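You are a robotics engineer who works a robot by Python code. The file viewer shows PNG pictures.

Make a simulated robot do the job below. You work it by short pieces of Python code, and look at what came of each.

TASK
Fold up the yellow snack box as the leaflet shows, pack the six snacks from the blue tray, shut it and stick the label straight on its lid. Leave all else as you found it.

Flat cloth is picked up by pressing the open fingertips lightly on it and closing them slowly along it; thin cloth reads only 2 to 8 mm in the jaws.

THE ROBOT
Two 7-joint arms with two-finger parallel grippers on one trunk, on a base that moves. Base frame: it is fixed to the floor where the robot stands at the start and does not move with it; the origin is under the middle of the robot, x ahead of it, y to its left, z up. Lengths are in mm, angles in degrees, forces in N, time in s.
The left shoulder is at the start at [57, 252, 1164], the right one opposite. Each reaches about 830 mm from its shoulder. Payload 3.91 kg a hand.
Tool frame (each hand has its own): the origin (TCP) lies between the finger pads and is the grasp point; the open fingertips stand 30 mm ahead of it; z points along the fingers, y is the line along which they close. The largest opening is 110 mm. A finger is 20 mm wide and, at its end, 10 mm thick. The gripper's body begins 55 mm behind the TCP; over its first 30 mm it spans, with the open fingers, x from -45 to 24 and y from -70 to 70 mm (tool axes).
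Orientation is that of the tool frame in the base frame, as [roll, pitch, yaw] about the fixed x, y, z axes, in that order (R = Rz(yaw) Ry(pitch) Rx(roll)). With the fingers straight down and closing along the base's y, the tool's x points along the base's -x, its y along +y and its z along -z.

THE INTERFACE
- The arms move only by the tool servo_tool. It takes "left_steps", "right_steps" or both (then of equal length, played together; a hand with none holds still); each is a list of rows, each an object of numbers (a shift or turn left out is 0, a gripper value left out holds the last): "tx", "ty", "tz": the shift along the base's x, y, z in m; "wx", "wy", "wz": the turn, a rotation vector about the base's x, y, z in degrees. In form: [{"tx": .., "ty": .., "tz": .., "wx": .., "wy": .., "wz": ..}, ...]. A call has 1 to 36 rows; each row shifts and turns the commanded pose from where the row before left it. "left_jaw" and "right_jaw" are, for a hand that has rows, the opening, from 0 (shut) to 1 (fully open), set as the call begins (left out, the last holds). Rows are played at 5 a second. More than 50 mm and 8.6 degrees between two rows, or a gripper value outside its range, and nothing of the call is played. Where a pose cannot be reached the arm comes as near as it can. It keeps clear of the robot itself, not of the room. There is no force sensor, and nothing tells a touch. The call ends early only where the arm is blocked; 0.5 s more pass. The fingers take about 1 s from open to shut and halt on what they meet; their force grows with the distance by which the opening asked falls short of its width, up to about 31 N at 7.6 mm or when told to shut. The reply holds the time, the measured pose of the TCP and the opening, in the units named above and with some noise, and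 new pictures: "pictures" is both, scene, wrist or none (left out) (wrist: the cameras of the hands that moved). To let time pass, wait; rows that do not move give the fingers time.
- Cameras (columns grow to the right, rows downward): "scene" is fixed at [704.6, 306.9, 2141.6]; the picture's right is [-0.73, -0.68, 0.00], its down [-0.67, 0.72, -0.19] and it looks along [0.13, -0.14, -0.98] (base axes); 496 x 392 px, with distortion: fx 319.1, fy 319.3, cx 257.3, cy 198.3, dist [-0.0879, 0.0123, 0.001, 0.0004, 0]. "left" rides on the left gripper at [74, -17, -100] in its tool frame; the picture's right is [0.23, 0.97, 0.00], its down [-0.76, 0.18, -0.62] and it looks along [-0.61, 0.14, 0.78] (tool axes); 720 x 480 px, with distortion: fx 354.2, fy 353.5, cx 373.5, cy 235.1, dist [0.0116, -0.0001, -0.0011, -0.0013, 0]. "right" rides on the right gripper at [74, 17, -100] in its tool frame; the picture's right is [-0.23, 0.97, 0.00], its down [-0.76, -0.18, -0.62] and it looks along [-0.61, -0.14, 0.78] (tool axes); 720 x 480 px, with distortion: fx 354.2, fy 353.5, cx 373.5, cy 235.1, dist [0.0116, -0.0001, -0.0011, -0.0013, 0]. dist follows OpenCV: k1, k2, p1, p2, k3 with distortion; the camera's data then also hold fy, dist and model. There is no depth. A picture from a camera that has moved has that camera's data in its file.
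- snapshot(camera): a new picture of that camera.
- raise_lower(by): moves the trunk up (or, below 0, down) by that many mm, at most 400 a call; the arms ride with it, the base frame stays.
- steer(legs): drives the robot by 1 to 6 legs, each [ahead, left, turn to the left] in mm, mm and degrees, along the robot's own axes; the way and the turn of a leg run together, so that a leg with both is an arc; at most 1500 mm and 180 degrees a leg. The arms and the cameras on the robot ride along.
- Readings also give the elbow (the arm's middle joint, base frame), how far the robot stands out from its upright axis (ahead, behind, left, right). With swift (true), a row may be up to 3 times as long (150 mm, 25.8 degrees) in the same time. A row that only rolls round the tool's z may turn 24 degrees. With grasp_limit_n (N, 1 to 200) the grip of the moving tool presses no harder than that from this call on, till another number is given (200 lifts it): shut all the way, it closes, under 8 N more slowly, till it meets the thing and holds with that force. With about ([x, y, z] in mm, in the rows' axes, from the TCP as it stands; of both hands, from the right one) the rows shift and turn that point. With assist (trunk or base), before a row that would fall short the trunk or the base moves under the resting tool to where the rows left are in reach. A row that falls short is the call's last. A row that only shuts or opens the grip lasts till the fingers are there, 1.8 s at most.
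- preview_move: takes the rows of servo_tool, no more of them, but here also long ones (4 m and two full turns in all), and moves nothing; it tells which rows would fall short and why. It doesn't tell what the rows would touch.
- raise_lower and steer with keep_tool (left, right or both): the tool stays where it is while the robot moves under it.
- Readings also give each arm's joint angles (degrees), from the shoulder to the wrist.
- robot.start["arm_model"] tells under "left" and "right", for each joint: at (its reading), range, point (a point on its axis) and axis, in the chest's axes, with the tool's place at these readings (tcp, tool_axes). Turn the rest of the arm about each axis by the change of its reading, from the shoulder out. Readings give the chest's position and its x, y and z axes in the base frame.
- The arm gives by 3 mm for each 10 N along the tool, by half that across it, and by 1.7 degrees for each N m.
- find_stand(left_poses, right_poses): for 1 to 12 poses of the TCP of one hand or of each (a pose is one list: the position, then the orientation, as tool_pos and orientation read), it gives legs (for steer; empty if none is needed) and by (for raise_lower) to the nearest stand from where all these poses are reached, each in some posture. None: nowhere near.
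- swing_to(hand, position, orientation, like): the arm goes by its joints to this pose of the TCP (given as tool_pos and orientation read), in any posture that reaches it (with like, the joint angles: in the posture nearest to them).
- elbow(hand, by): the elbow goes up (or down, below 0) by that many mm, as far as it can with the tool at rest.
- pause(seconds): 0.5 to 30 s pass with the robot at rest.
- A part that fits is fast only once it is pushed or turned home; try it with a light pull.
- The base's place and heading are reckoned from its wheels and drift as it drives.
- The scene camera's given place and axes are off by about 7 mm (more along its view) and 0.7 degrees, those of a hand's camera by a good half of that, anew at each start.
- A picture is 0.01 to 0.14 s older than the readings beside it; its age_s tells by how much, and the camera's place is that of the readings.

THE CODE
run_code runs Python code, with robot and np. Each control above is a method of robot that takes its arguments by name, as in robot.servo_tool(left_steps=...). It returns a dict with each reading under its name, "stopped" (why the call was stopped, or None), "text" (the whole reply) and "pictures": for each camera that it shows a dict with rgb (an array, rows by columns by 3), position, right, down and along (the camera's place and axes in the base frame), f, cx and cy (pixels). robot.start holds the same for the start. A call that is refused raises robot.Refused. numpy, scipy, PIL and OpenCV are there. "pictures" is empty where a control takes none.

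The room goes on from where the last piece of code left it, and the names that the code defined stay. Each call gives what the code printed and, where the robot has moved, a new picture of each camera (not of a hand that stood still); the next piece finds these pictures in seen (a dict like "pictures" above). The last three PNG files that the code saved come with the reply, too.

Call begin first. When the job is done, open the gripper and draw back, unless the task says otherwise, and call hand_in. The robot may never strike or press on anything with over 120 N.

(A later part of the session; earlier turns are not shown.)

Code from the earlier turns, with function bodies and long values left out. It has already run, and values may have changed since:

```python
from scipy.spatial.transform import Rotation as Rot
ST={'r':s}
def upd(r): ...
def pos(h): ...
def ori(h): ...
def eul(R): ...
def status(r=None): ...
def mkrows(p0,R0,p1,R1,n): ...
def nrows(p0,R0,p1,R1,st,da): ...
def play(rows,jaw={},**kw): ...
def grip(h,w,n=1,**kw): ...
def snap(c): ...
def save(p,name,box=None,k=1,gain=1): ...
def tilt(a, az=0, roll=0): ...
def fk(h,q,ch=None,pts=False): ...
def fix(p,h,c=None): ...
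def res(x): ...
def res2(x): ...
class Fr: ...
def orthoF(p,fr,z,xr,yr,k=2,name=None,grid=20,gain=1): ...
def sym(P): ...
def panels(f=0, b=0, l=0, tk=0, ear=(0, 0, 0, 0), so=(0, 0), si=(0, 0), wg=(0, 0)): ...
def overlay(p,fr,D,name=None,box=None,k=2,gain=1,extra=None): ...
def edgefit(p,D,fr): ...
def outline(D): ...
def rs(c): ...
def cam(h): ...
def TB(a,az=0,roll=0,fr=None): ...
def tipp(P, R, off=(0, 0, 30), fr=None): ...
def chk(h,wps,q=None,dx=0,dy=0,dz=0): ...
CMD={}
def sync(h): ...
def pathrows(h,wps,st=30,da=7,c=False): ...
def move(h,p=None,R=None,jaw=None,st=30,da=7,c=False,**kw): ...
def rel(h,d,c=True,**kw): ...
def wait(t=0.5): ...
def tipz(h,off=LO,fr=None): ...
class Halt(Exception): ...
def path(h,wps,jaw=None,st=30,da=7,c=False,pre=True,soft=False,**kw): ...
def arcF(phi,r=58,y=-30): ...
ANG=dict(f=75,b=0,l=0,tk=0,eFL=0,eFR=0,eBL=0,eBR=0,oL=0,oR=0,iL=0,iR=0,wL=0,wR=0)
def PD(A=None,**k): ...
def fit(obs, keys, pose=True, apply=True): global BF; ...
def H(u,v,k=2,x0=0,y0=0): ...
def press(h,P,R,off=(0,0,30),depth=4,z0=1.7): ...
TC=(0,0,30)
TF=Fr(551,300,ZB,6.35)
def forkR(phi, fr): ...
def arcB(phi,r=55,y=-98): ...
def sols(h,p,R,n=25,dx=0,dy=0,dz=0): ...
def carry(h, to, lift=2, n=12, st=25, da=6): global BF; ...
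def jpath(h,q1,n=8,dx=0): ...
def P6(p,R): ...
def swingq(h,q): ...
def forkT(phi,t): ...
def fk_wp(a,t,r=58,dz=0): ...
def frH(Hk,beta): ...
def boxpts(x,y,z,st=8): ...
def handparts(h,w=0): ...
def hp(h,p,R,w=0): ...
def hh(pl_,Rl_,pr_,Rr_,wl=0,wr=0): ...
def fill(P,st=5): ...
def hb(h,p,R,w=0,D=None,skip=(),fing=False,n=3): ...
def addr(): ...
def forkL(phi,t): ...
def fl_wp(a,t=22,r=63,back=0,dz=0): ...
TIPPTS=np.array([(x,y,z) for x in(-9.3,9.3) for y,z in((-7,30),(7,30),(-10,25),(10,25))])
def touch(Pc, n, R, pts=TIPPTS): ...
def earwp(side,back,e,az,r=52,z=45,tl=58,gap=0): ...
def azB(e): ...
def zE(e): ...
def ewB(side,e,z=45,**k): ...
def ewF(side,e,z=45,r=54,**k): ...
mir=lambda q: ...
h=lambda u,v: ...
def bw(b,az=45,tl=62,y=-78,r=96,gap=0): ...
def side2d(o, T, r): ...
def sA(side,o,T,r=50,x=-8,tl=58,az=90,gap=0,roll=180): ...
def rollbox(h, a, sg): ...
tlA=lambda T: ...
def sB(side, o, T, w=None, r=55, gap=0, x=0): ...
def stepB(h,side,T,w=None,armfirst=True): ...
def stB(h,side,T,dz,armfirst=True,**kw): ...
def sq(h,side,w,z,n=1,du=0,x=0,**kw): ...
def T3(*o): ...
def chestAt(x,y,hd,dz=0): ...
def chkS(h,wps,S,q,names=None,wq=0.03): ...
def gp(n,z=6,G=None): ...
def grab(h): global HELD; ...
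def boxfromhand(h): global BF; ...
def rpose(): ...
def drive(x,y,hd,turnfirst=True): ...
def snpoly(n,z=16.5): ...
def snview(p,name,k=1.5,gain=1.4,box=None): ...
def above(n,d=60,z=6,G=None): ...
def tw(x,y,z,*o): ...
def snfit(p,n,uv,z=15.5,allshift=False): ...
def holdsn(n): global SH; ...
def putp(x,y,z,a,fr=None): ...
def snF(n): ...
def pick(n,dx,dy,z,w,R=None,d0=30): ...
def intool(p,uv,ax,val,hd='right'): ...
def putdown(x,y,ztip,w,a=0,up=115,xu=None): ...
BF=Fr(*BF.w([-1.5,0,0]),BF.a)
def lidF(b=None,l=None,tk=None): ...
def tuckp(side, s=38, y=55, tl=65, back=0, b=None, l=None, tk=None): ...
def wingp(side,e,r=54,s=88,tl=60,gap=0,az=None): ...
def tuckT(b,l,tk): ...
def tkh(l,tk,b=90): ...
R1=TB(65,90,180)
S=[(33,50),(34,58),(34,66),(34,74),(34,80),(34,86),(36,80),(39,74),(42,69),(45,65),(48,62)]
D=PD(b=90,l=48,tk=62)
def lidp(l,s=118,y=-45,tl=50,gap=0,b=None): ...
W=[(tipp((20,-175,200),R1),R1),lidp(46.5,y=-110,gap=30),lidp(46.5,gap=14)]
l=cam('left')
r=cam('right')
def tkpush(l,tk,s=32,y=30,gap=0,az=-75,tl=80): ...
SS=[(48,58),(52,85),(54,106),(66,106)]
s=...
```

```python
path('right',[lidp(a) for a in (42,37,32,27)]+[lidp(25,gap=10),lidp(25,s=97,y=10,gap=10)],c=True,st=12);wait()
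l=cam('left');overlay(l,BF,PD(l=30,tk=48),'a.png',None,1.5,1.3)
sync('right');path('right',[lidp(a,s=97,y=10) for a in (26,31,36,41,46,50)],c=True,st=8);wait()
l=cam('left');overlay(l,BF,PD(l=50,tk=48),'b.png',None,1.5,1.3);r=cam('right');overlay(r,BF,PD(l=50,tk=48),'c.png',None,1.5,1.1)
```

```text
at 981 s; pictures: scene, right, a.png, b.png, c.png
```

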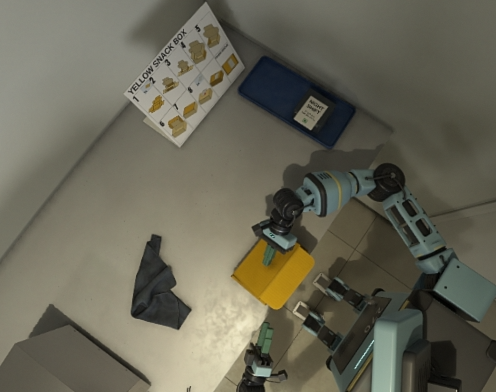

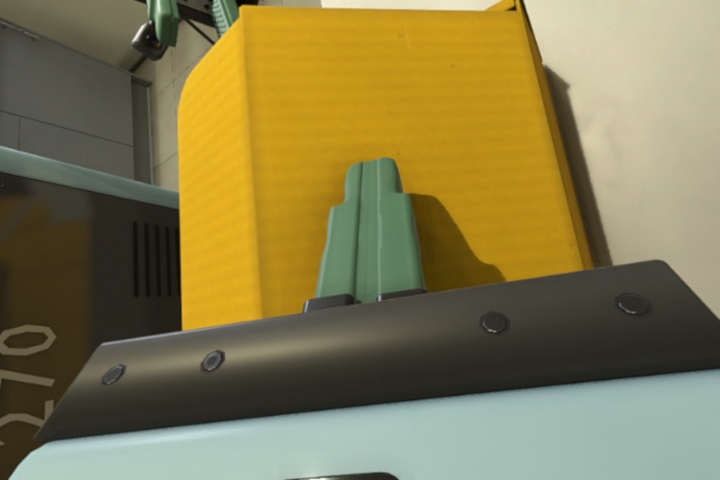

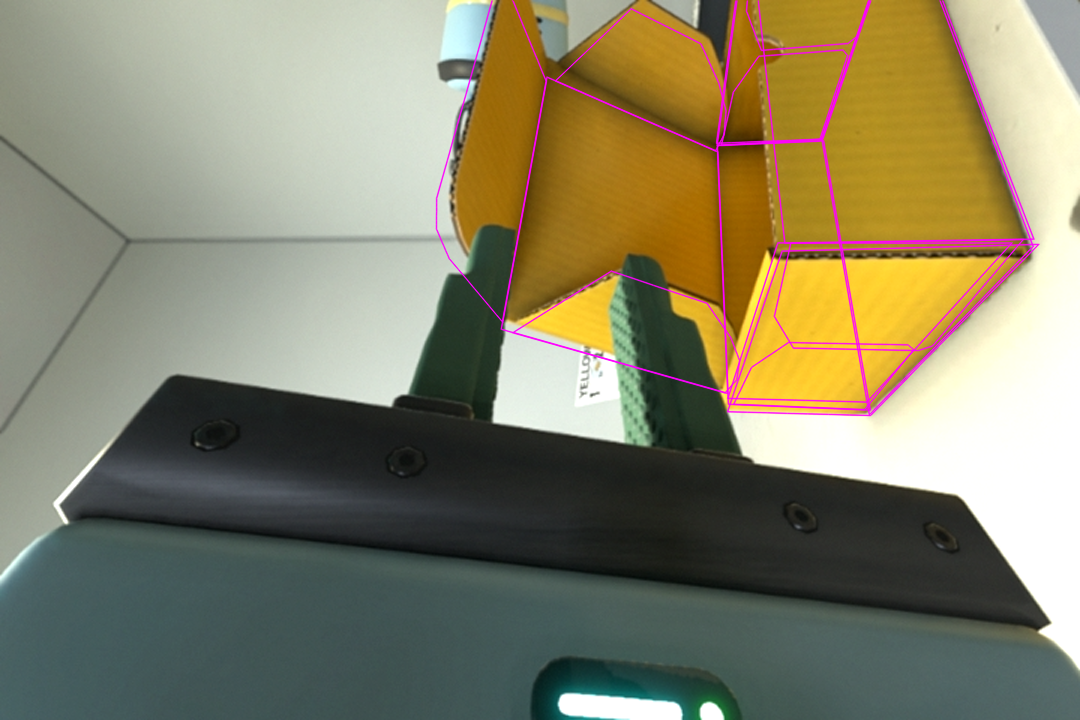

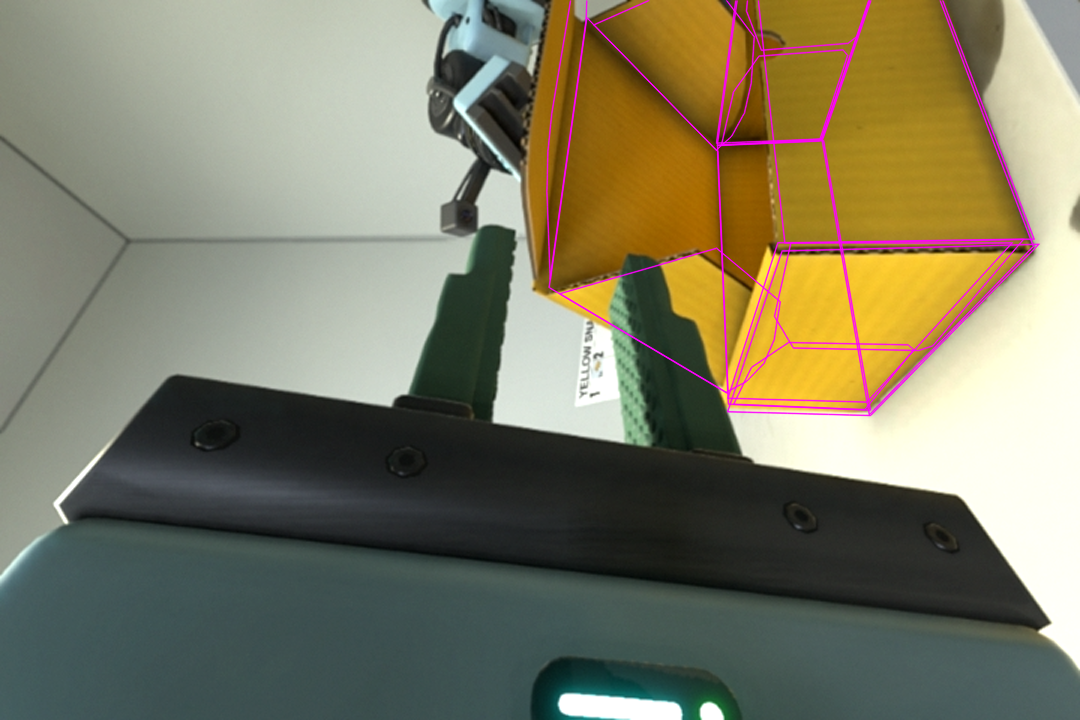

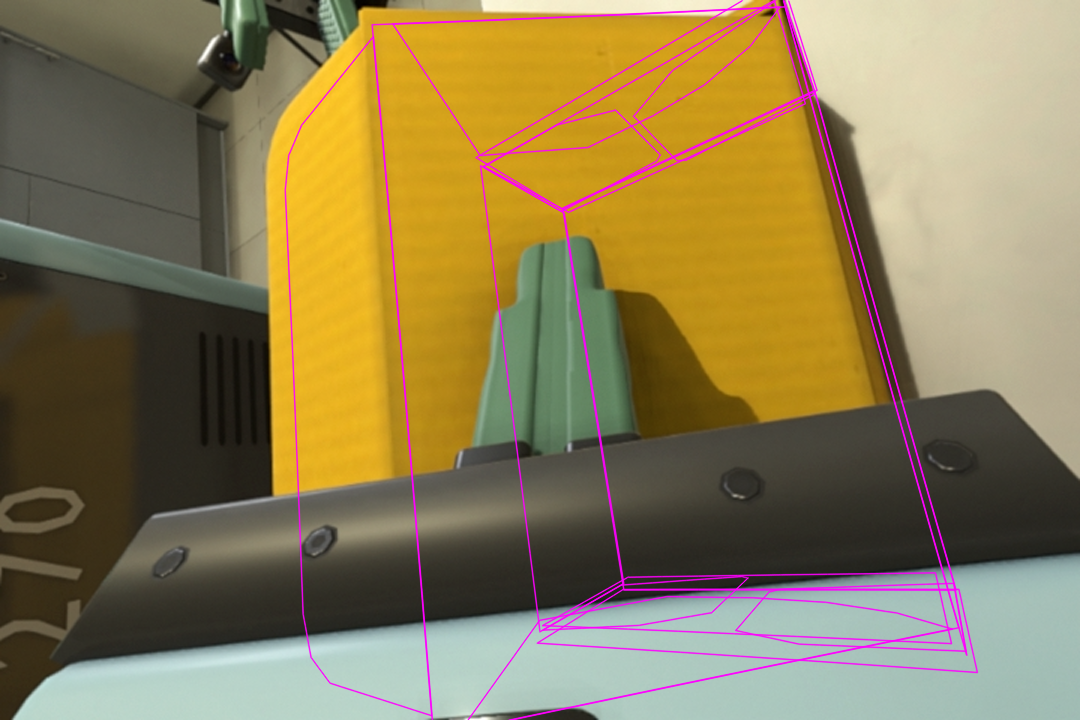

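```python
ANG.update(l=48,tk=48)
fit([(l,'oL',1,h(772,249)),(l,'oL',0,h(1032,250)),(l,'oL',2,h(727,406)),(l,'oL',3,h(868,412)),(l,'l',2,h(539,291)),(l,'wL',5,h(703,252)),(r,'l',2,h(363,17)),(r,'t',4,h(268,185)),(l,'t',4,h(523,160)),(r,'b',2,h(776,8))],['l','tk','b'])
overlay(l,BF,PD(),'a.png',None,1.5,1.3);overlay(r,BF,PD(),'b.png',None,1.5,1.1)
print(tipz('right',TC),BF.l(lidp(ANG['l'],s=97,y=10)[0]+ori('right').apply(TC)))
W=[(tipp((-120,175,165),ori('left')),ori('left')),tkpush(ANG['l'],ANG['tk'],s=50,y=175,gap=22)]
print(eul(W[1][1]));pp=pathrows('left',W,30,7);sync('left');print(robot.preview_move(left_steps=pp)['text'])
from scipy.spatial.transform import Slerp
sl=Slerp([0,1],Rot.concatenate([W[0][1],W[1][1]]))
chk('left',[(W[0][0]*(1-t)+W[1][0]*t,sl(t)) for t in (0,.25,.5,.75,1)]+[tkpush(48,48,s=50),tkpush(57,106,s=50),tkpush(63,106,s=50)])
for s in [(48,48),(52,80),(57,106),(63,106)]: print(s,BF.l(tkpush(*s,s=50)[0]).round(),hb('left',*tkpush(*s,s=50),0,PD(l=s[0],tk=s[1]),n=2,skip=('t',),fing=True),hb('left',*tkpush(*s,s=50),0,PD(l=s[0],tk=s[1]),n=2),hh(*tkpush(*s,s=50),*lidp(s[0],s=97,y=10)))
```

```text
shift [ 0.2 -2.3 -1.5] {'l': 43.8, 'tk': 48.2, 'b': 93.8} res [  2.1   1.7   0.1  -0.3  -0.3   0.2  -0.3  -0.8   0.2  -1.1  -0.4  -2.2   0.1  -0.7  -0.6  -1.6   1.9 -11.4   0.4  -1.4]
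[  5.7  13.1 148. ] [  4.8   9.8 149.3]
[180.0, -80.00000000000001, -71.10986592339016]
left hand would fall short: row 15, 16, 17, 18 (row 15: joint 2, 7 at its end (1 is at the shoulder); short by 3.0 mm and 4.0 degrees; another posture of the arm reaches the last pose; with assist the robot looks for a place from which the rows are in reach)
l [ 30.  88. -50. 136.  34.  32. 104.] err 0.2 0.0 elbow [ 192.  846. 1229.] wrist [ 419.  665. 1123.]
l [ 33.  90. -47. 137.  29.  24. 140.] err 0.1 0.0 elbow [ 189.  847. 1243.] wrist [ 422.  665. 1155.]
l [-14. 117.  -6. 137.  61.  39. 145.] err 0.1 0.0 elbow [ 248.  818. 1381.] wrist [ 436.  669. 1186.]
l [-16. 140. -11. 134.  69.  56. 171.] err 0.4 0.1 elbow [ 303.  746. 1470.] wrist [ 456.  674. 1213.]
l [-24. 146. -10. 141.  84.  62. 171.] err 53.7 13.2 elbow [ 348.  721. 1470.] wrist [ 428.  640. 1183.]
l [-60. 125.  53. 137.  94.  12. 171.] err 3.1 0.9 elbow [ 368.  794. 1316.] wrist [ 484.  533. 1199.]
l [-58. 137.  35. 129.  89.  31. 171.] err 2.2 0.7 elbow [ 418.  752. 1334.] wrist [ 501.  535. 1131.]
l [-60. 139.  33. 128.  88.  33. 171.] err 0.8 0.3 elbow [ 426.  746. 1329.] wrist [ 502.  537. 1116.]
(48, 48) [-103.   59.  174.] [(29, 'body', 'l'), (31, 'body', 'wL')] [(21, 'body', 't'), (29, 'body', 'l')] (80, 'fing', 'fing')
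(52, 80) [-102.   59.  136.] [(22, 'body', 'l'), (24, 'body', 'wL')] [(22, 'body', 'l'), (23, 'body', 't')] (71, 'fing', 'fing')
(57, 106) [-86.  59. 106.] [(10, 'body', 'oL'), (15, 'body', 'eFL')] [(10, 'body', 'oL'), (15, 'body', 'eFL')] (56, 'fing', 'fing')
(63, 106) [-87.  59.  90.] [(2, 'fing', 'f'), (8, 'body', 'oL')] [(8, 'body', 'oL'), (12, 'body', 'eFL')] (55, 'fing', 'fing')
at 981 s; pictures: scene, a.png, b.png
```

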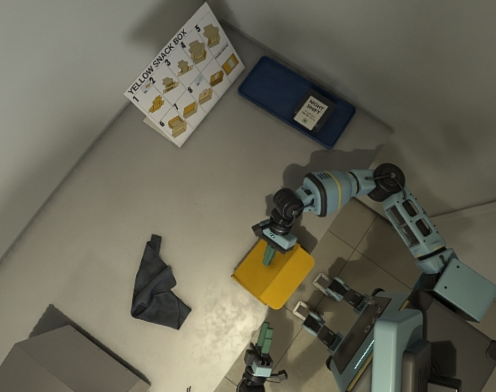

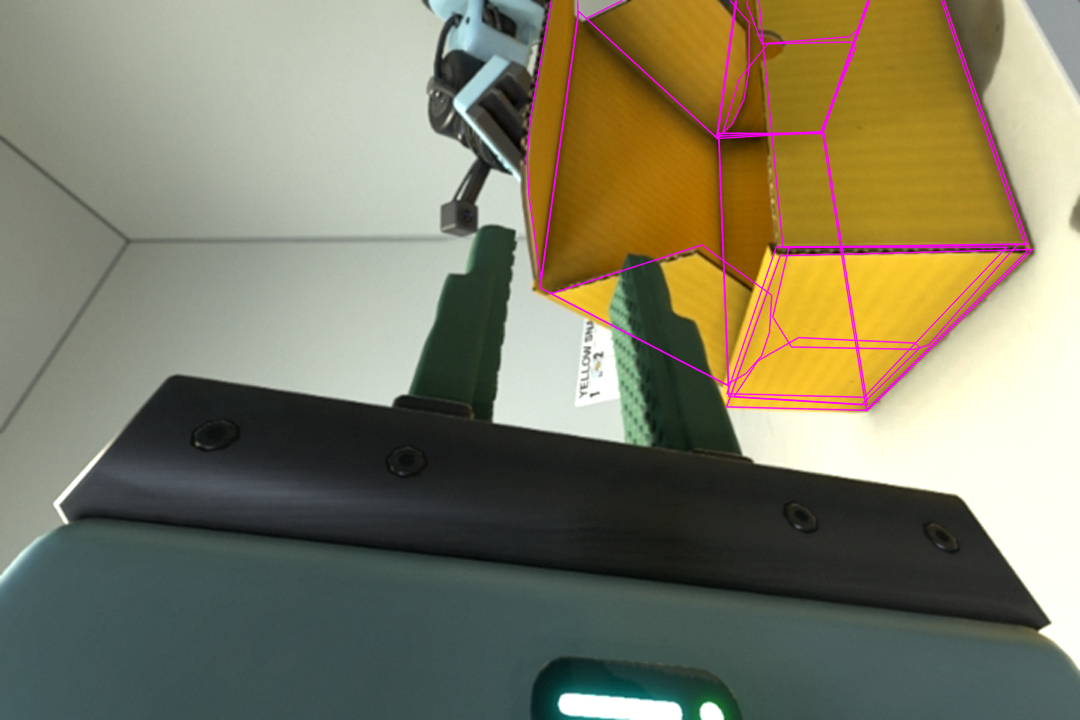

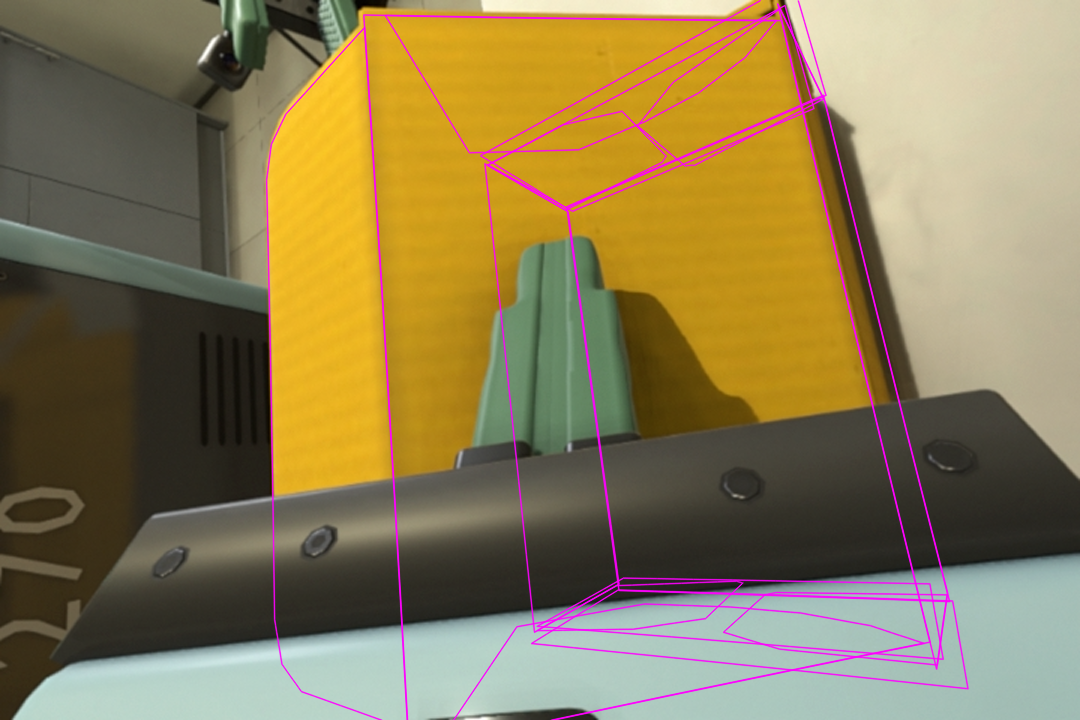

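```python
def tkpush(l,tk,s=48,y=30,gap=0,az=-70,tl=80,roll=270):
    P1,P2,el,et=lidF(None,l,tk);n=np.array([et[2],0,-et[0]]);R=TB(tl,az,roll)
    return (touch(P2+s*et+[0,y,0]+n*(1.5+gap),n,R),R)
ANG.update(b=92.5,l=45.1)
for az,tl in ((-70,80),(-76,75)):
    SS=[(45,48),(50,80),(55,106),(61,106)]
    chk('left',[tkpush(45,48,y=175,gap=22,az=az,tl=tl)]+[tkpush(*s,az=az,tl=tl) for s in SS])
    for s in SS:
        w=tkpush(*s,az=az,tl=tl);D=PD(l=s[0],tk=s[1]);print(s,BF.l(w[0]).round(),hb('left',*w,0,D,n=2,skip=('t',),fing=True),hb('left',*w,0,D,n=1),hh(*w,*lidp(s[0],s=97,y=10)),'tuck tip',D['t'][4].round())
print(BF.R.inv().apply(TB(80,-70,270).apply([1,0,0])))
```

```text
l [-11. 121.  -0. 132.  46.  36. 132.] err 0.1 0.0 elbow [ 250.  807. 1405.] wrist [ 470.  675. 1233.]
l [-44. 133.  37. 138. 106.  25.  77.] err 0.3 0.0 elbow [ 377.  765. 1382.] wrist [ 482.  531. 1211.]
l [-52. 134.  37. 137. 105.  27.  71.] err 0.2 0.0 elbow [ 395.  764. 1354.] wrist [ 479.  530. 1172.]
l [-57. 136.  36. 132. 101.  30.  72.] err 0.2 0.0 elbow [ 411.  757. 1337.] wrist [ 491.  531. 1142.]
l [-60. 137.  35. 132. 101.  32.  70.] err 0.2 0.0 elbow [ 418.  754. 1328.] wrist [ 489.  531. 1127.]
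(45, 48) [-94.  58. 185.] [(40, 'fing', 'l'), (43, 'body', 'l')] [(21, 'body', 't')] (79, 'fing', 'fing') tuck tip [-108.   80.  167.]
(50, 80) [-97.  58. 146.] [(28, 'body', 'oL'), (31, 'body', 'f')] [(25, 'body', 't')] (71, 'fing', 'fing') tuck tip [-97.  80. 115.]
(55, 106) [-85.  58. 116.] [(13, 'body', 'oL'), (18, 'body', 'eFL')] [(13, 'body', 'oL')] (57, 'fing', 'fing') tuck tip [-71.  80.  84.]
(61, 106) [-87.  58. 101.] [(7, 'fing', 'f'), (13, 'body', 'oL')] [(13, 'body', 'oL')] (56, 'fing', 'fing') tuck tip [-71.  80.  69.]
l [-13. 126.   2. 127.  38.  41. 141.] err 0.1 0.0 elbow [ 265.  791. 1428.] wrist [ 492.  679. 1251.]
l [-44. 132.  40. 134.  77.  16. 106.] err 0.2 0.0 elbow [ 373.  768. 1382.] wrist [ 504.  535. 1229.]
l [-50. 133.  39. 133.  84.  18.  93.] err 0.2 0.0 elbow [ 389.  766. 1361.] wrist [ 501.  534. 1191.]
l [-55. 135.  38. 129.  83.  22.  92.] err 0.2 0.0 elbow [ 406.  758. 1346.] wrist [ 513.  535. 1161.]
l [-57. 136.  37. 129.  84.  23.  88.] err 0.2 0.0 elbow [ 413.  755. 1338.] wrist [ 511.  535. 1145.]
(45, 48) [-91.  58. 188.] [(35, 'body', 'l'), (40, 'body', 'wL')] [(22, 'body', 't')] (78, 'fing', 'fing') tuck tip [-108.   80.  167.]
(50, 80) [-94.  58. 149.] [(26, 'body', 'l'), (29, 'body', 'oL')] [(25, 'body', 't')] (71, 'fing', 'fing') tuck tip [-97.  80. 115.]
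(55, 106) [-82.  58. 119.] [(12, 'body', 'l'), (13, 'body', 'wL')] [(12, 'body', 'l')] (56, 'fing', 'fing') tuck tip [-71.  80.  84.]
(61, 106) [-85.  58. 104.] [(9, 'fing', 'f'), (10, 'body', 'l')] [(10, 'body', 'l')] (55, 'fing', 'fing') tuck tip [-71.  80.  69.]
[-0.9 -0.3  0. ]
at 981 s; pictures: none, as the robot has not moved
```

```python
upd(robot.elbow(hand='left',by=-100));status()
SS=[(45,48),(50,80),(55,106),(61,106)]
chk('left',[tkpush(45,48,y=175,gap=22)]+[tkpush(*s) for s in SS])
```

```text
left [515.4, 476.7, 1132.7] [-80.6, 17.7, -148.1] w 30.4 q [-3.1, 62.3, -9.3, 134.9, -23.4, 24.8, 154.3] el [158.8, 801.6, 1094.5]
right [669.6, 299.4, 1158.0] [-145.5, -44.6, 69.5] w 0.1 q [90.3, 30.8, -75.7, 88.5, -53.8, 66.5, -26.9] el [567.1, -99.9, 1220.1]
stopped None base [217.2, 263.6, 6.7] chest [206.7, 260.6, 1258.4] t 983.3
l [-12. 117.   2. 132.  40.  33. 137.] err 0.1 0.0 elbow [ 243.  817. 1386.] wrist [ 470.  675. 1233.]
l [-45. 133.  37. 138. 106.  25.  77.] err 0.3 0.1 elbow [ 377.  765. 1382.] wrist [ 482.  531. 1211.]
l [-52. 134.  37. 137. 105.  27.  71.] err 0.2 0.0 elbow [ 395.  764. 1354.] wrist [ 479.  530. 1172.]
l [-58. 136.  36. 132. 101.  30.  72.] err 0.2 0.0 elbow [ 411.  757. 1337.] wrist [ 491.  531. 1142.]
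l [-60. 137.  36. 131. 101.  32.  70.] err 0.2 0.0 elbow [ 418.  754. 1328.] wrist [ 489.  531. 1127.]
at 983 s; pictures: scene
```

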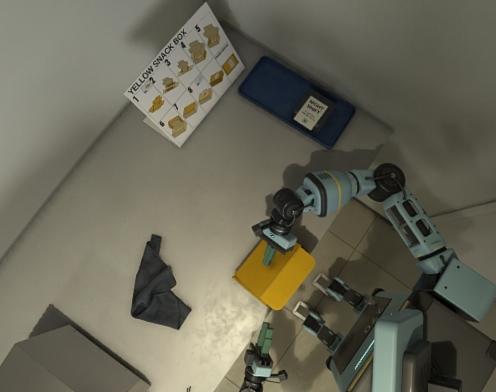

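```python
stage=tkpush(45,48,y=190,gap=25)
q1=chk('left',[stage],q=[40,55,-25,130,110,-45,50])
chk('left',[tkpush(*s) for s in SS],q=q1)
q0=np.array(ST['r']['left_joint angles'])
for t in np.linspace(0,1,7):
    p,Rm=fk('left',q0+(q1-q0)*t);R=Rot.from_matrix(Rm);print(BF.l(p+R.apply(TC)).round(),hb('left',p,R,30,fing=True,n=1),'minz',min(BF.l(v)[:,2].min() for v in hp('left',p,R,30).values()).round())
```

```text
l [ 19.  50.   8. 130. 113. -61.  55.] err 0.1 0.0 elbow [ 235.  777. 1053.] wrist [ 469.  690. 1236.]
l [ 33.  34. -23. 138.  75. -55.  79.] err 0.2 0.0 elbow [ 323.  703. 1011.] wrist [ 482.  530. 1211.]
l [ 29.  38. -27. 137.  75. -47.  73.] err 0.2 0.0 elbow [ 295.  719. 1011.] wrist [ 479.  530. 1172.]
l [ 27.  39. -30. 132.  78. -43.  66.] err 0.1 0.0 elbow [ 287.  722. 1010.] wrist [ 491.  531. 1142.]
l [ 26.  40. -32. 131.  78. -40.  63.] err 0.1 0.0 elbow [ 279.  725. 1010.] wrist [ 489.  531. 1126.]
[-115.  151.  144.] [(60, 'fing', 't')] minz 49.0
[-51. 197. 190.] [(87, 'fing', 'l')] minz 75.0
[ -4. 240. 202.] [(130, 'fing', 'l')] minz 99.0
[ 19. 260. 191.] [(137, 'cam', 't')] minz 111.0
[ 13. 251. 178.] [(141, 'fing', 'l')] minz 116.0
[-22. 220. 180.] [(111, 'fing', 'l')] minz 126.0
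[-86. 190. 205.] [(93, 'fing', 't')] minz 151.0
at 983 s; pictures: none, as the robot has not moved
```

```python
swingq('left',q1);grip('left',0);wait();sync('left');status()
path('left',[tkpush(45,48,y=110,gap=25),tkpush(45,48,gap=12)],st=25);wait();sync('left')
l=cam('left');overlay(l,BF,PD(),'a.png',None,1.5,1.3);print(ST['r']['left_joint angles'])
```

```text
left [544.1, 519.6, 1203.4] [-100.1, 0.0, -156.1] w 0.1 q [17.9, 75.3, -6.3, 130.1, 136.8, -38.3, 35.0] el [203.7, 838.2, 1175.9]
right [669.8, 299.4, 1158.0] [-145.6, -44.7, 69.4] w 0.1 q [90.0, 30.7, -75.9, 88.3, -53.8, 66.5, -27.2] el [568.3, -99.8, 1220.2]
stopped None base [217.2, 263.6, 6.7] chest [206.4, 259.9, 1259.9] t 989.1
[53.1, 52.1, -46.3, 138.2, 75.2, -32.4, 90.5]
at 992 s; pictures: scene, left, a.png
```

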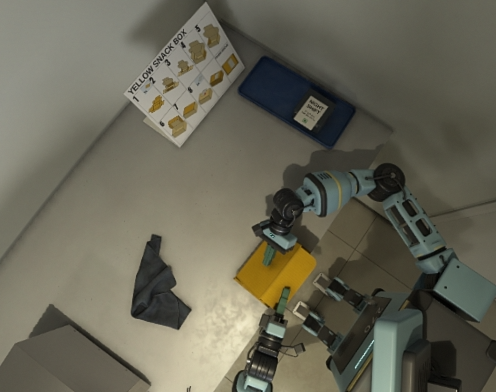

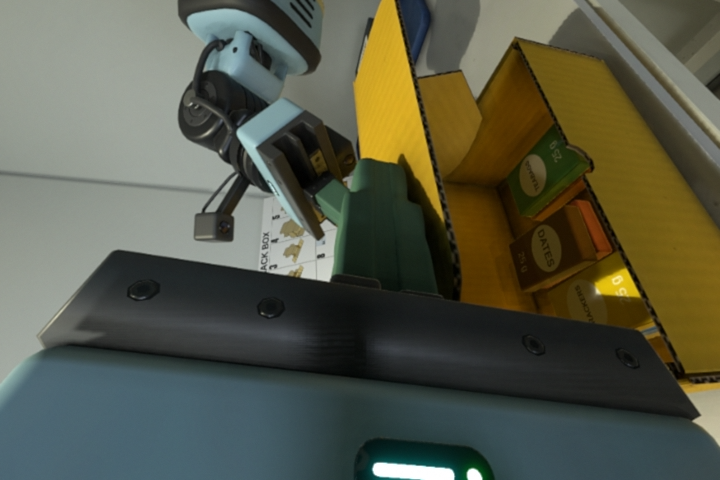

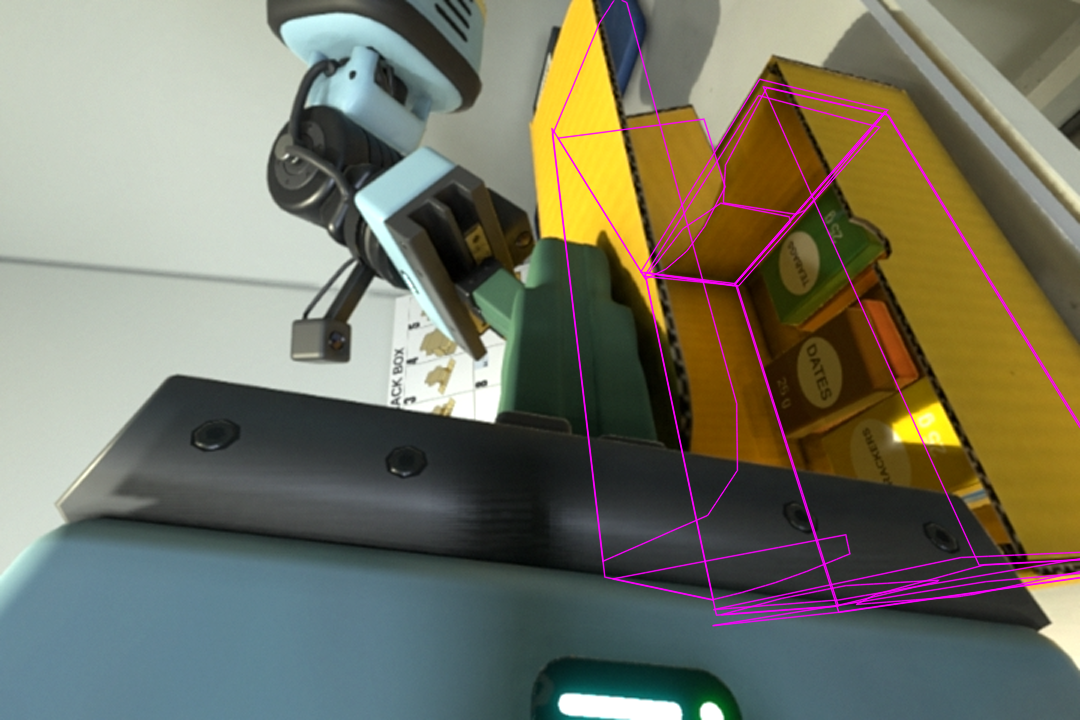

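```python
r=fix(snap('right'),'right')
fit([(l,'f',1,h(773,61)),(l,'oR',0,h(905,91)),(l,'f',2,h(1015,566)),(l,'wR',5,h(692,107)),(l,'l',1,h(533,128)),(l,'wR',4,h(722,165))],['l'])
overlay(l,BF,PD(),'a.png',None,1.5,1.3);overlay(r,BF,PD(),'b.png',None,1.5,1.1);print(TF.l(BF.o),BF.a,tipz('right',TC),tipz('left',TC))
```

```text
shift [-10.4   0.4  -0.4] {'l': 39.7} res [ 1.6  2.   0.2  0.4 -0.  -0.3 -0.9 -1.9  0.1 -1.5 -0.1  1.7]
[94.4 -2.   0. ] 3.5185086805704513 [ 15.6  12.2 147.8] [-75.9  27.6 191.6]
at 992 s; pictures: a.png, b.png
```

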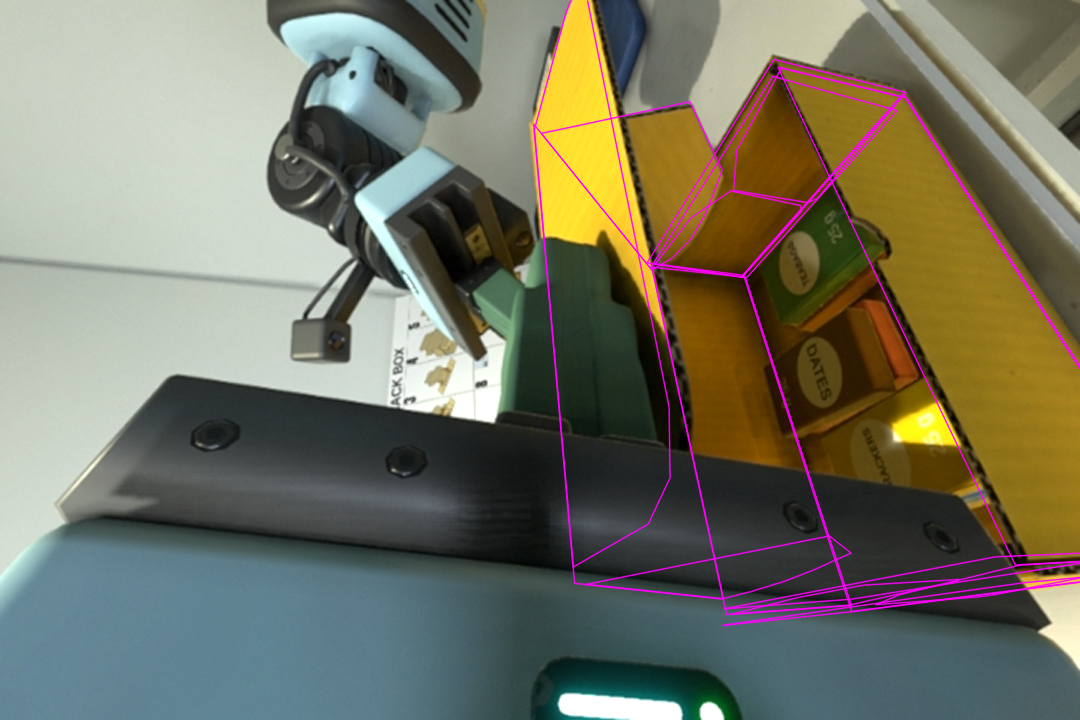

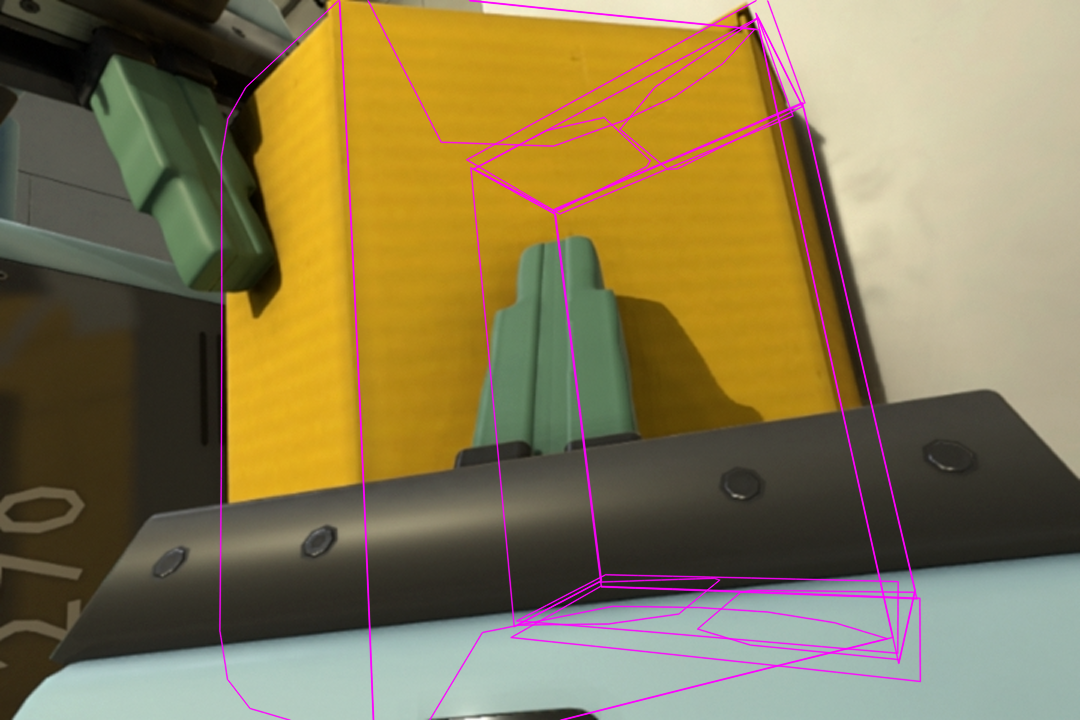

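```python
def dual(WLs,WRs,st=12,da=5,c=False):
    pl_,Rl_=CMD['left'] if c else (pos('left'),ori('left'));pr_,Rr_=CMD['right'] if c else (pos('right'),ori('right'));A=[];B=[]
    for (p1,R1),(p2,R2) in zip(WLs,WRs):
        n=max(nrows(pl_,Rl_,p1,R1,st,da),nrows(pr_,Rr_,p2,R2,st,da));A+=mkrows(pl_,Rl_,p1,R1,n);B+=mkrows(pr_,Rr_,p2,R2,n);pl_,Rl_,pr_,Rr_=p1,R1,p2,R2
    t=robot.preview_move(left_steps=A,right_steps=B)['text']
    if 'short' in t: raise Halt(t)
    CMD['left']=(pl_,Rl_);CMD['right']=(pr_,Rr_);r=play({'left':A,'right':B})
    if r['stopped']: raise Halt(r['stopped'])
ANG.update(b=91.5,l=40.7,tk=51)
SS=[(42,56),(44,64),(46,73),(48,82),(50,91),(52,100),(54,106),(55,110)]
dual([tkpush(a,t,s=49,y=28) for a,t in SS],[lidp(a,s=90,y=12) for a,t in SS])
upd(robot.pause(seconds=0.5));l=fix(snap('left'),'left');r=fix(snap('right'),'right')
D=PD(l=55,tk=110);overlay(l,BF,D,'a.png',None,1.5,1.3);overlay(r,BF,D,'b.png',None,1.5,1.1)
```

```text
at 996 s; pictures: scene, right, left, a.png, b.png
```

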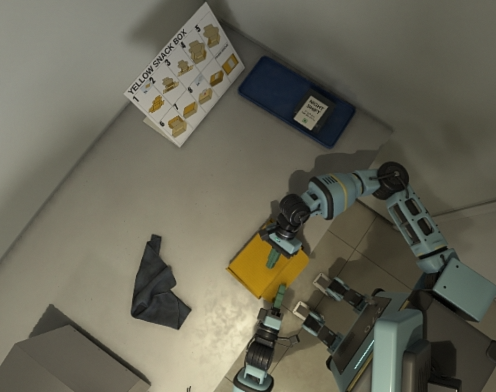

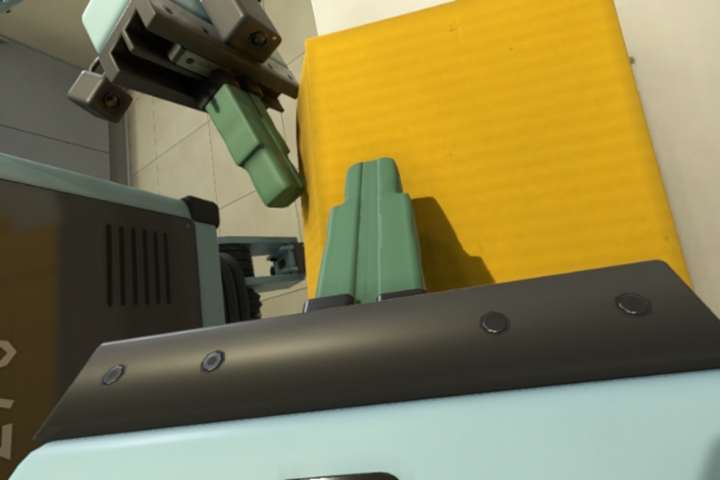

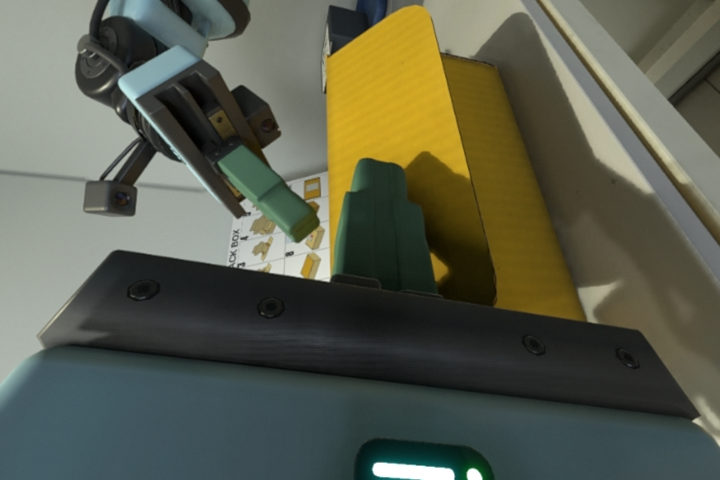

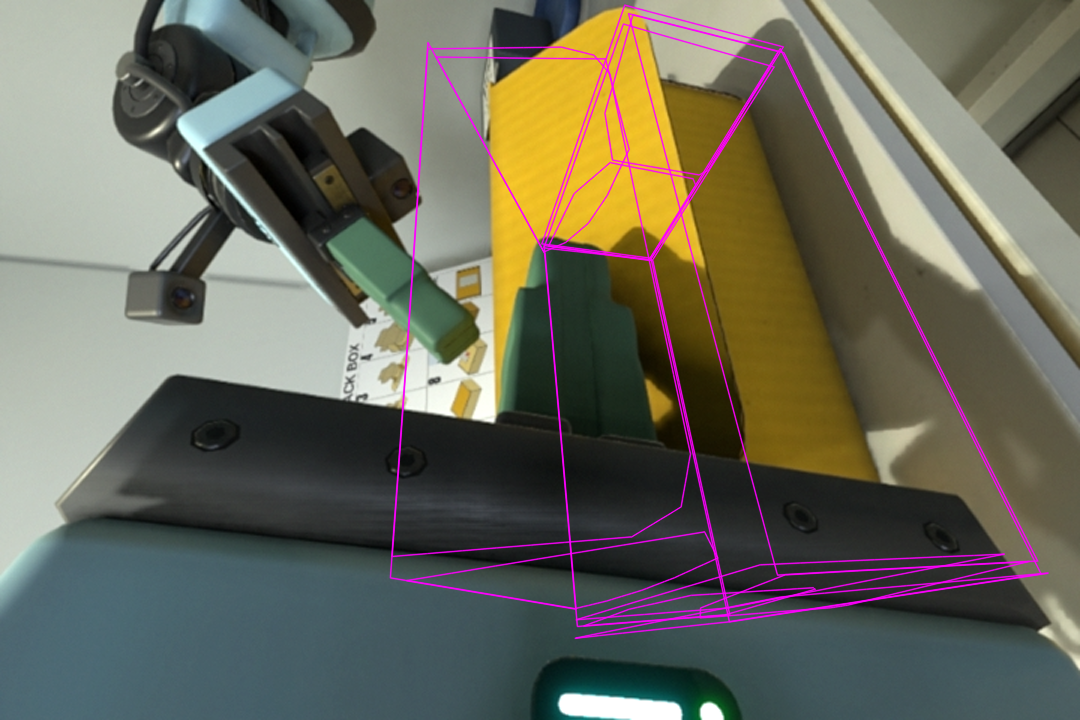

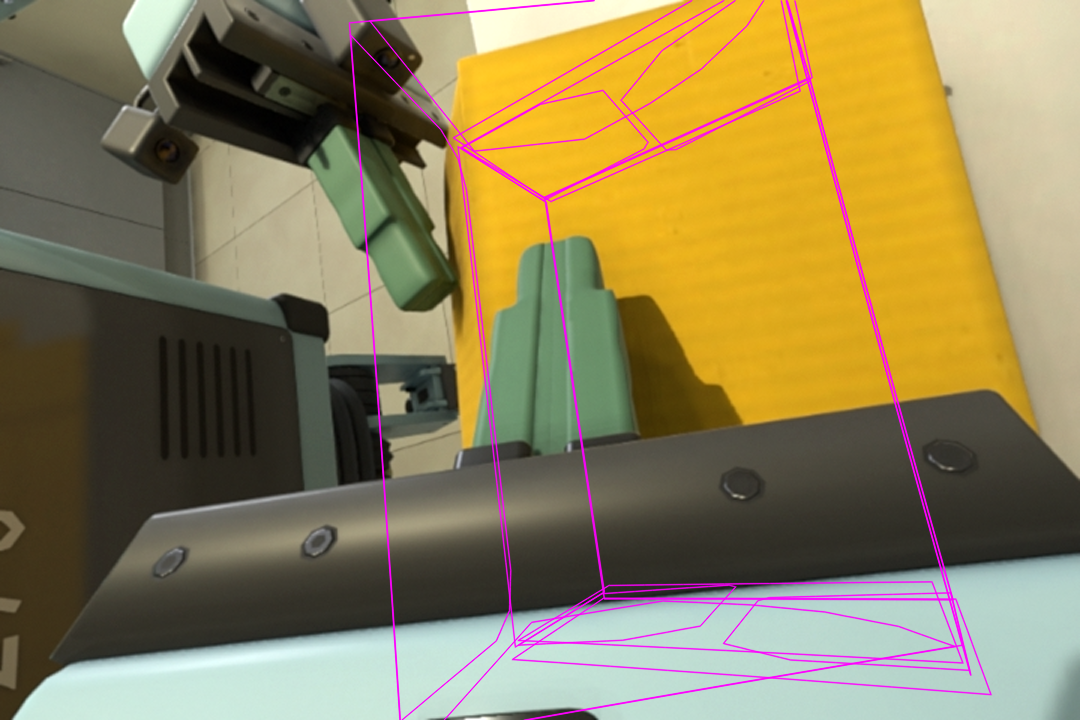

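```python
sync('left');sync('right')
pl0,Rl0=CMD['left'];pr0,Rr0=CMD['right'];X=lambda v:BF.R.apply(v)
dual([(pl0+X([-12,0,10]),Rl0),(pl0+X([-22,8,35]),Rl0),(pl0+X([-25,60,55]),Rl0),(pl0+X([-20,125,45]),Rl0)],[(pr0+X([5,0,15]),Rr0),(pr0+X([15,0,45]),Rr0),(pr0+X([25,-20,70]),Rr0),(pr0+X([35,-70,85]),Rr0)],st=15)
wait(1);l=cam('left');r=cam('right');save(l,'a.png',None,1.5,1.3);save(r,'b.png',None,1.5,1.1);status()
```

```text
left [534.0, 482.3, 1153.0] [-100.1, 0.1, -156.3] w 0.1 q [22.5, 75.8, -22.3, 134.4, 134.4, -28.0, 29.0] el [214.8, 836.1, 1174.4]
right [692.9, 228.8, 1229.8] [-148.8, -45.6, 70.2] w 0.1 q [96.4, 38.0, -71.7, 86.8, -49.3, 75.3, -28.0] el [553.1, -137.5, 1256.3]
stopped None base [217.2, 263.6, 6.7] chest [206.0, 261.5, 1258.0] t 999.7
at 1001 s; pictures: scene, right, left, a.png, b.png
```

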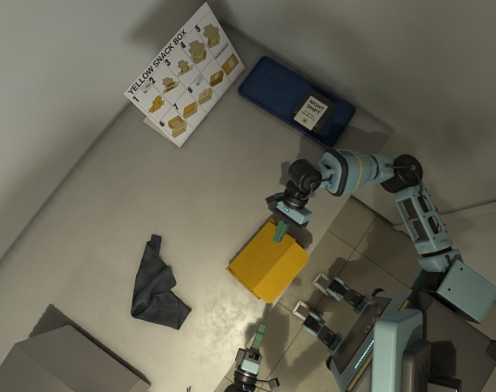

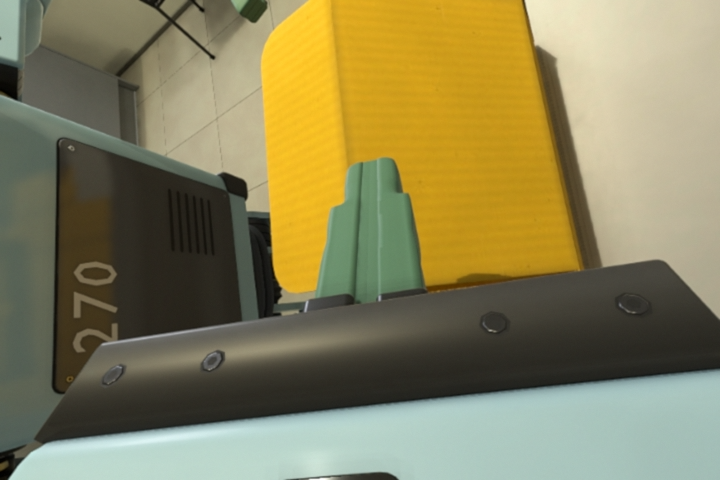

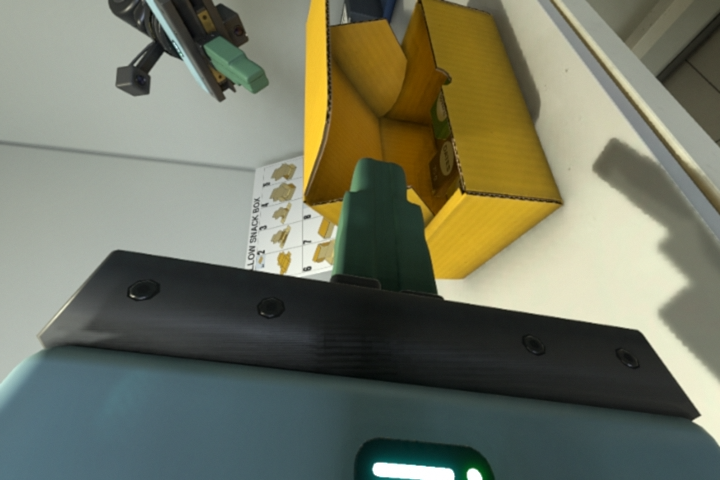

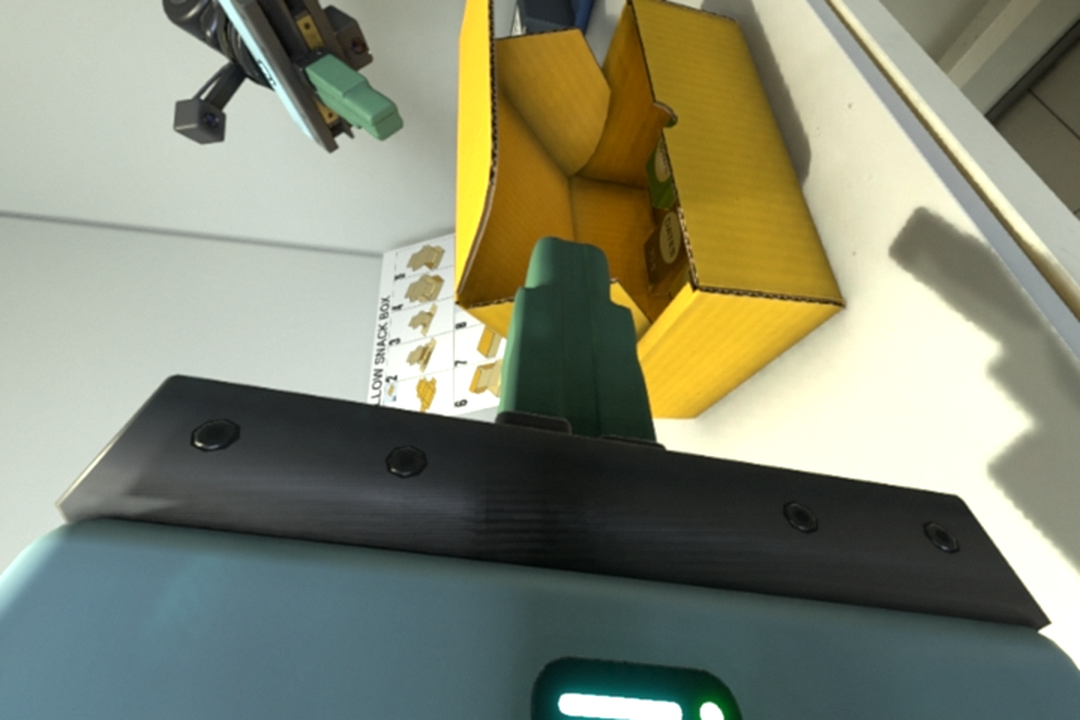

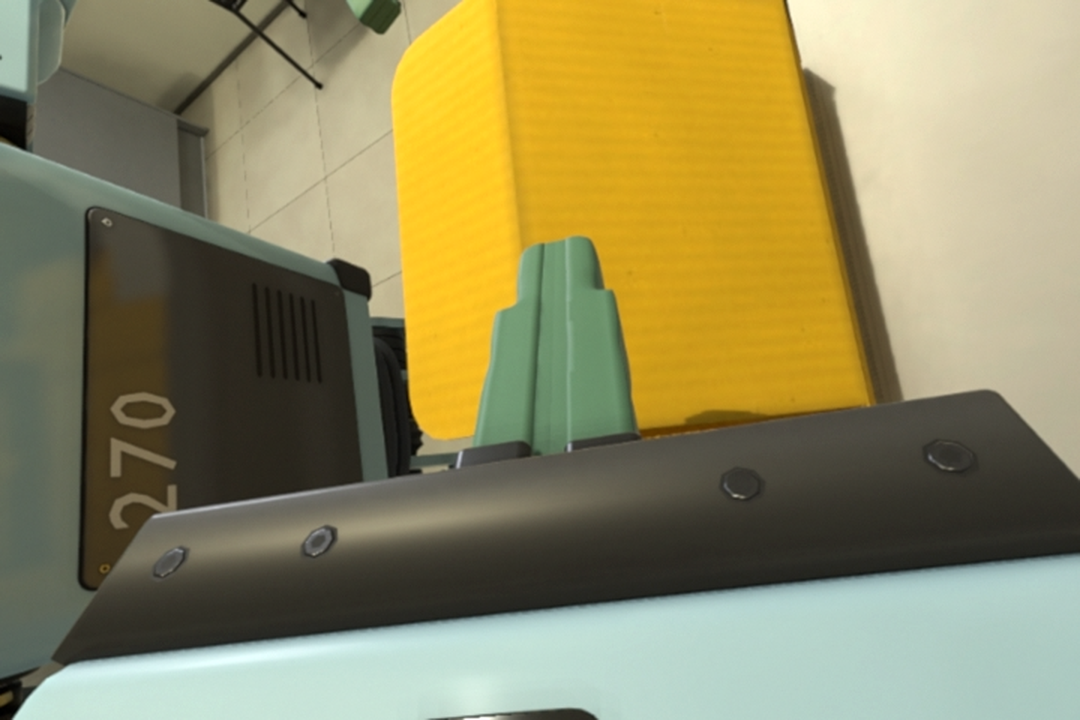

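```python
import inspect
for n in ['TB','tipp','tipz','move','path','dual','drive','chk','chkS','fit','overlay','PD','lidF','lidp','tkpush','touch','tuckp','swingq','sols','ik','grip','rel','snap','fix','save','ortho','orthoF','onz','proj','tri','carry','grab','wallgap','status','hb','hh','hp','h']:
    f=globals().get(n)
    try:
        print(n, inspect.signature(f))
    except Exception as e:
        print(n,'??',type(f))
print(TIPPTS, TC)
print(ANG)
print(BF.__dict__)
status()
```

```text
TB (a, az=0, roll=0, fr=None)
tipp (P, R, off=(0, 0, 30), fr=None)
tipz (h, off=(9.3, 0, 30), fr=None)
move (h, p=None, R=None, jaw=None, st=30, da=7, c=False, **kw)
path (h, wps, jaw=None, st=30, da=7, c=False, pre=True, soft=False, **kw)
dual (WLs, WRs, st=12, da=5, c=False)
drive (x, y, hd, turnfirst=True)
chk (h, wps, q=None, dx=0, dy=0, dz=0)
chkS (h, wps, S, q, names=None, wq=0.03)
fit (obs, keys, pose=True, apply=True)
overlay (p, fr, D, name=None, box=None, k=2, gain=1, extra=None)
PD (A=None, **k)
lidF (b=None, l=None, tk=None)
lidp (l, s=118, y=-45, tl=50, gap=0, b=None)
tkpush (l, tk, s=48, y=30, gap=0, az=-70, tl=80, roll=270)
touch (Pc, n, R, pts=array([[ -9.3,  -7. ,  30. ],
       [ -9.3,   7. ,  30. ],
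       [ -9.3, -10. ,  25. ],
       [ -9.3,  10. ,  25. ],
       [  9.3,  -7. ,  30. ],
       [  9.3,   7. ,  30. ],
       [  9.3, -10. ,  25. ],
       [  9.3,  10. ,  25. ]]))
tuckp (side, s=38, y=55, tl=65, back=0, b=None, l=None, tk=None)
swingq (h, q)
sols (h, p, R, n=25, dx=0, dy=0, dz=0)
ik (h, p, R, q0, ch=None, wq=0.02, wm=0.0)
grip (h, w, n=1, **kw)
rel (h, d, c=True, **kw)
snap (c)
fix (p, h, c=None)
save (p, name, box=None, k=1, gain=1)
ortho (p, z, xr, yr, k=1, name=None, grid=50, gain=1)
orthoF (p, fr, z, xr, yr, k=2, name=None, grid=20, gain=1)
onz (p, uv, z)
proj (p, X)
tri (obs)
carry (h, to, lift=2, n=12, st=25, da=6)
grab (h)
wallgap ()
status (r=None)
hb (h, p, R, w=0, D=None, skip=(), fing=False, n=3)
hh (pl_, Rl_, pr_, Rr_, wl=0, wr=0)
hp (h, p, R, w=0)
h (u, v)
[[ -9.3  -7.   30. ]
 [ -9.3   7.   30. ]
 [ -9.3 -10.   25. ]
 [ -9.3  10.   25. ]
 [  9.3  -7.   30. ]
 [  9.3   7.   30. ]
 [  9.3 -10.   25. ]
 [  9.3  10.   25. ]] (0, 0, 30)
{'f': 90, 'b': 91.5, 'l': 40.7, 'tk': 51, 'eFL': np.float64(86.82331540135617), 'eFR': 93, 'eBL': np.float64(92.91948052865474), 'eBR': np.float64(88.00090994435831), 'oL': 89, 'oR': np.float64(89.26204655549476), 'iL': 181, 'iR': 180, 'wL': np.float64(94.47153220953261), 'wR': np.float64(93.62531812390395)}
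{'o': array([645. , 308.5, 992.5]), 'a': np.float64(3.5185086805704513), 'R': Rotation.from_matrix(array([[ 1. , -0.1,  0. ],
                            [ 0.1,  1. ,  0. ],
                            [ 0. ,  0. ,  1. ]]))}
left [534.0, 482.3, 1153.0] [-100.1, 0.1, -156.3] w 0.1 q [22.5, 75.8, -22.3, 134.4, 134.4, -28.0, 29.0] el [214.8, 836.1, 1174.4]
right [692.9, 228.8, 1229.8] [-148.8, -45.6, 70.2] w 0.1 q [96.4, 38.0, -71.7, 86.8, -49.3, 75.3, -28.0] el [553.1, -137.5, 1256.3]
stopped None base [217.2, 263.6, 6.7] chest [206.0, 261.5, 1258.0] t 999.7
at 1001 s; pictures: none, as the robot has not moved
```

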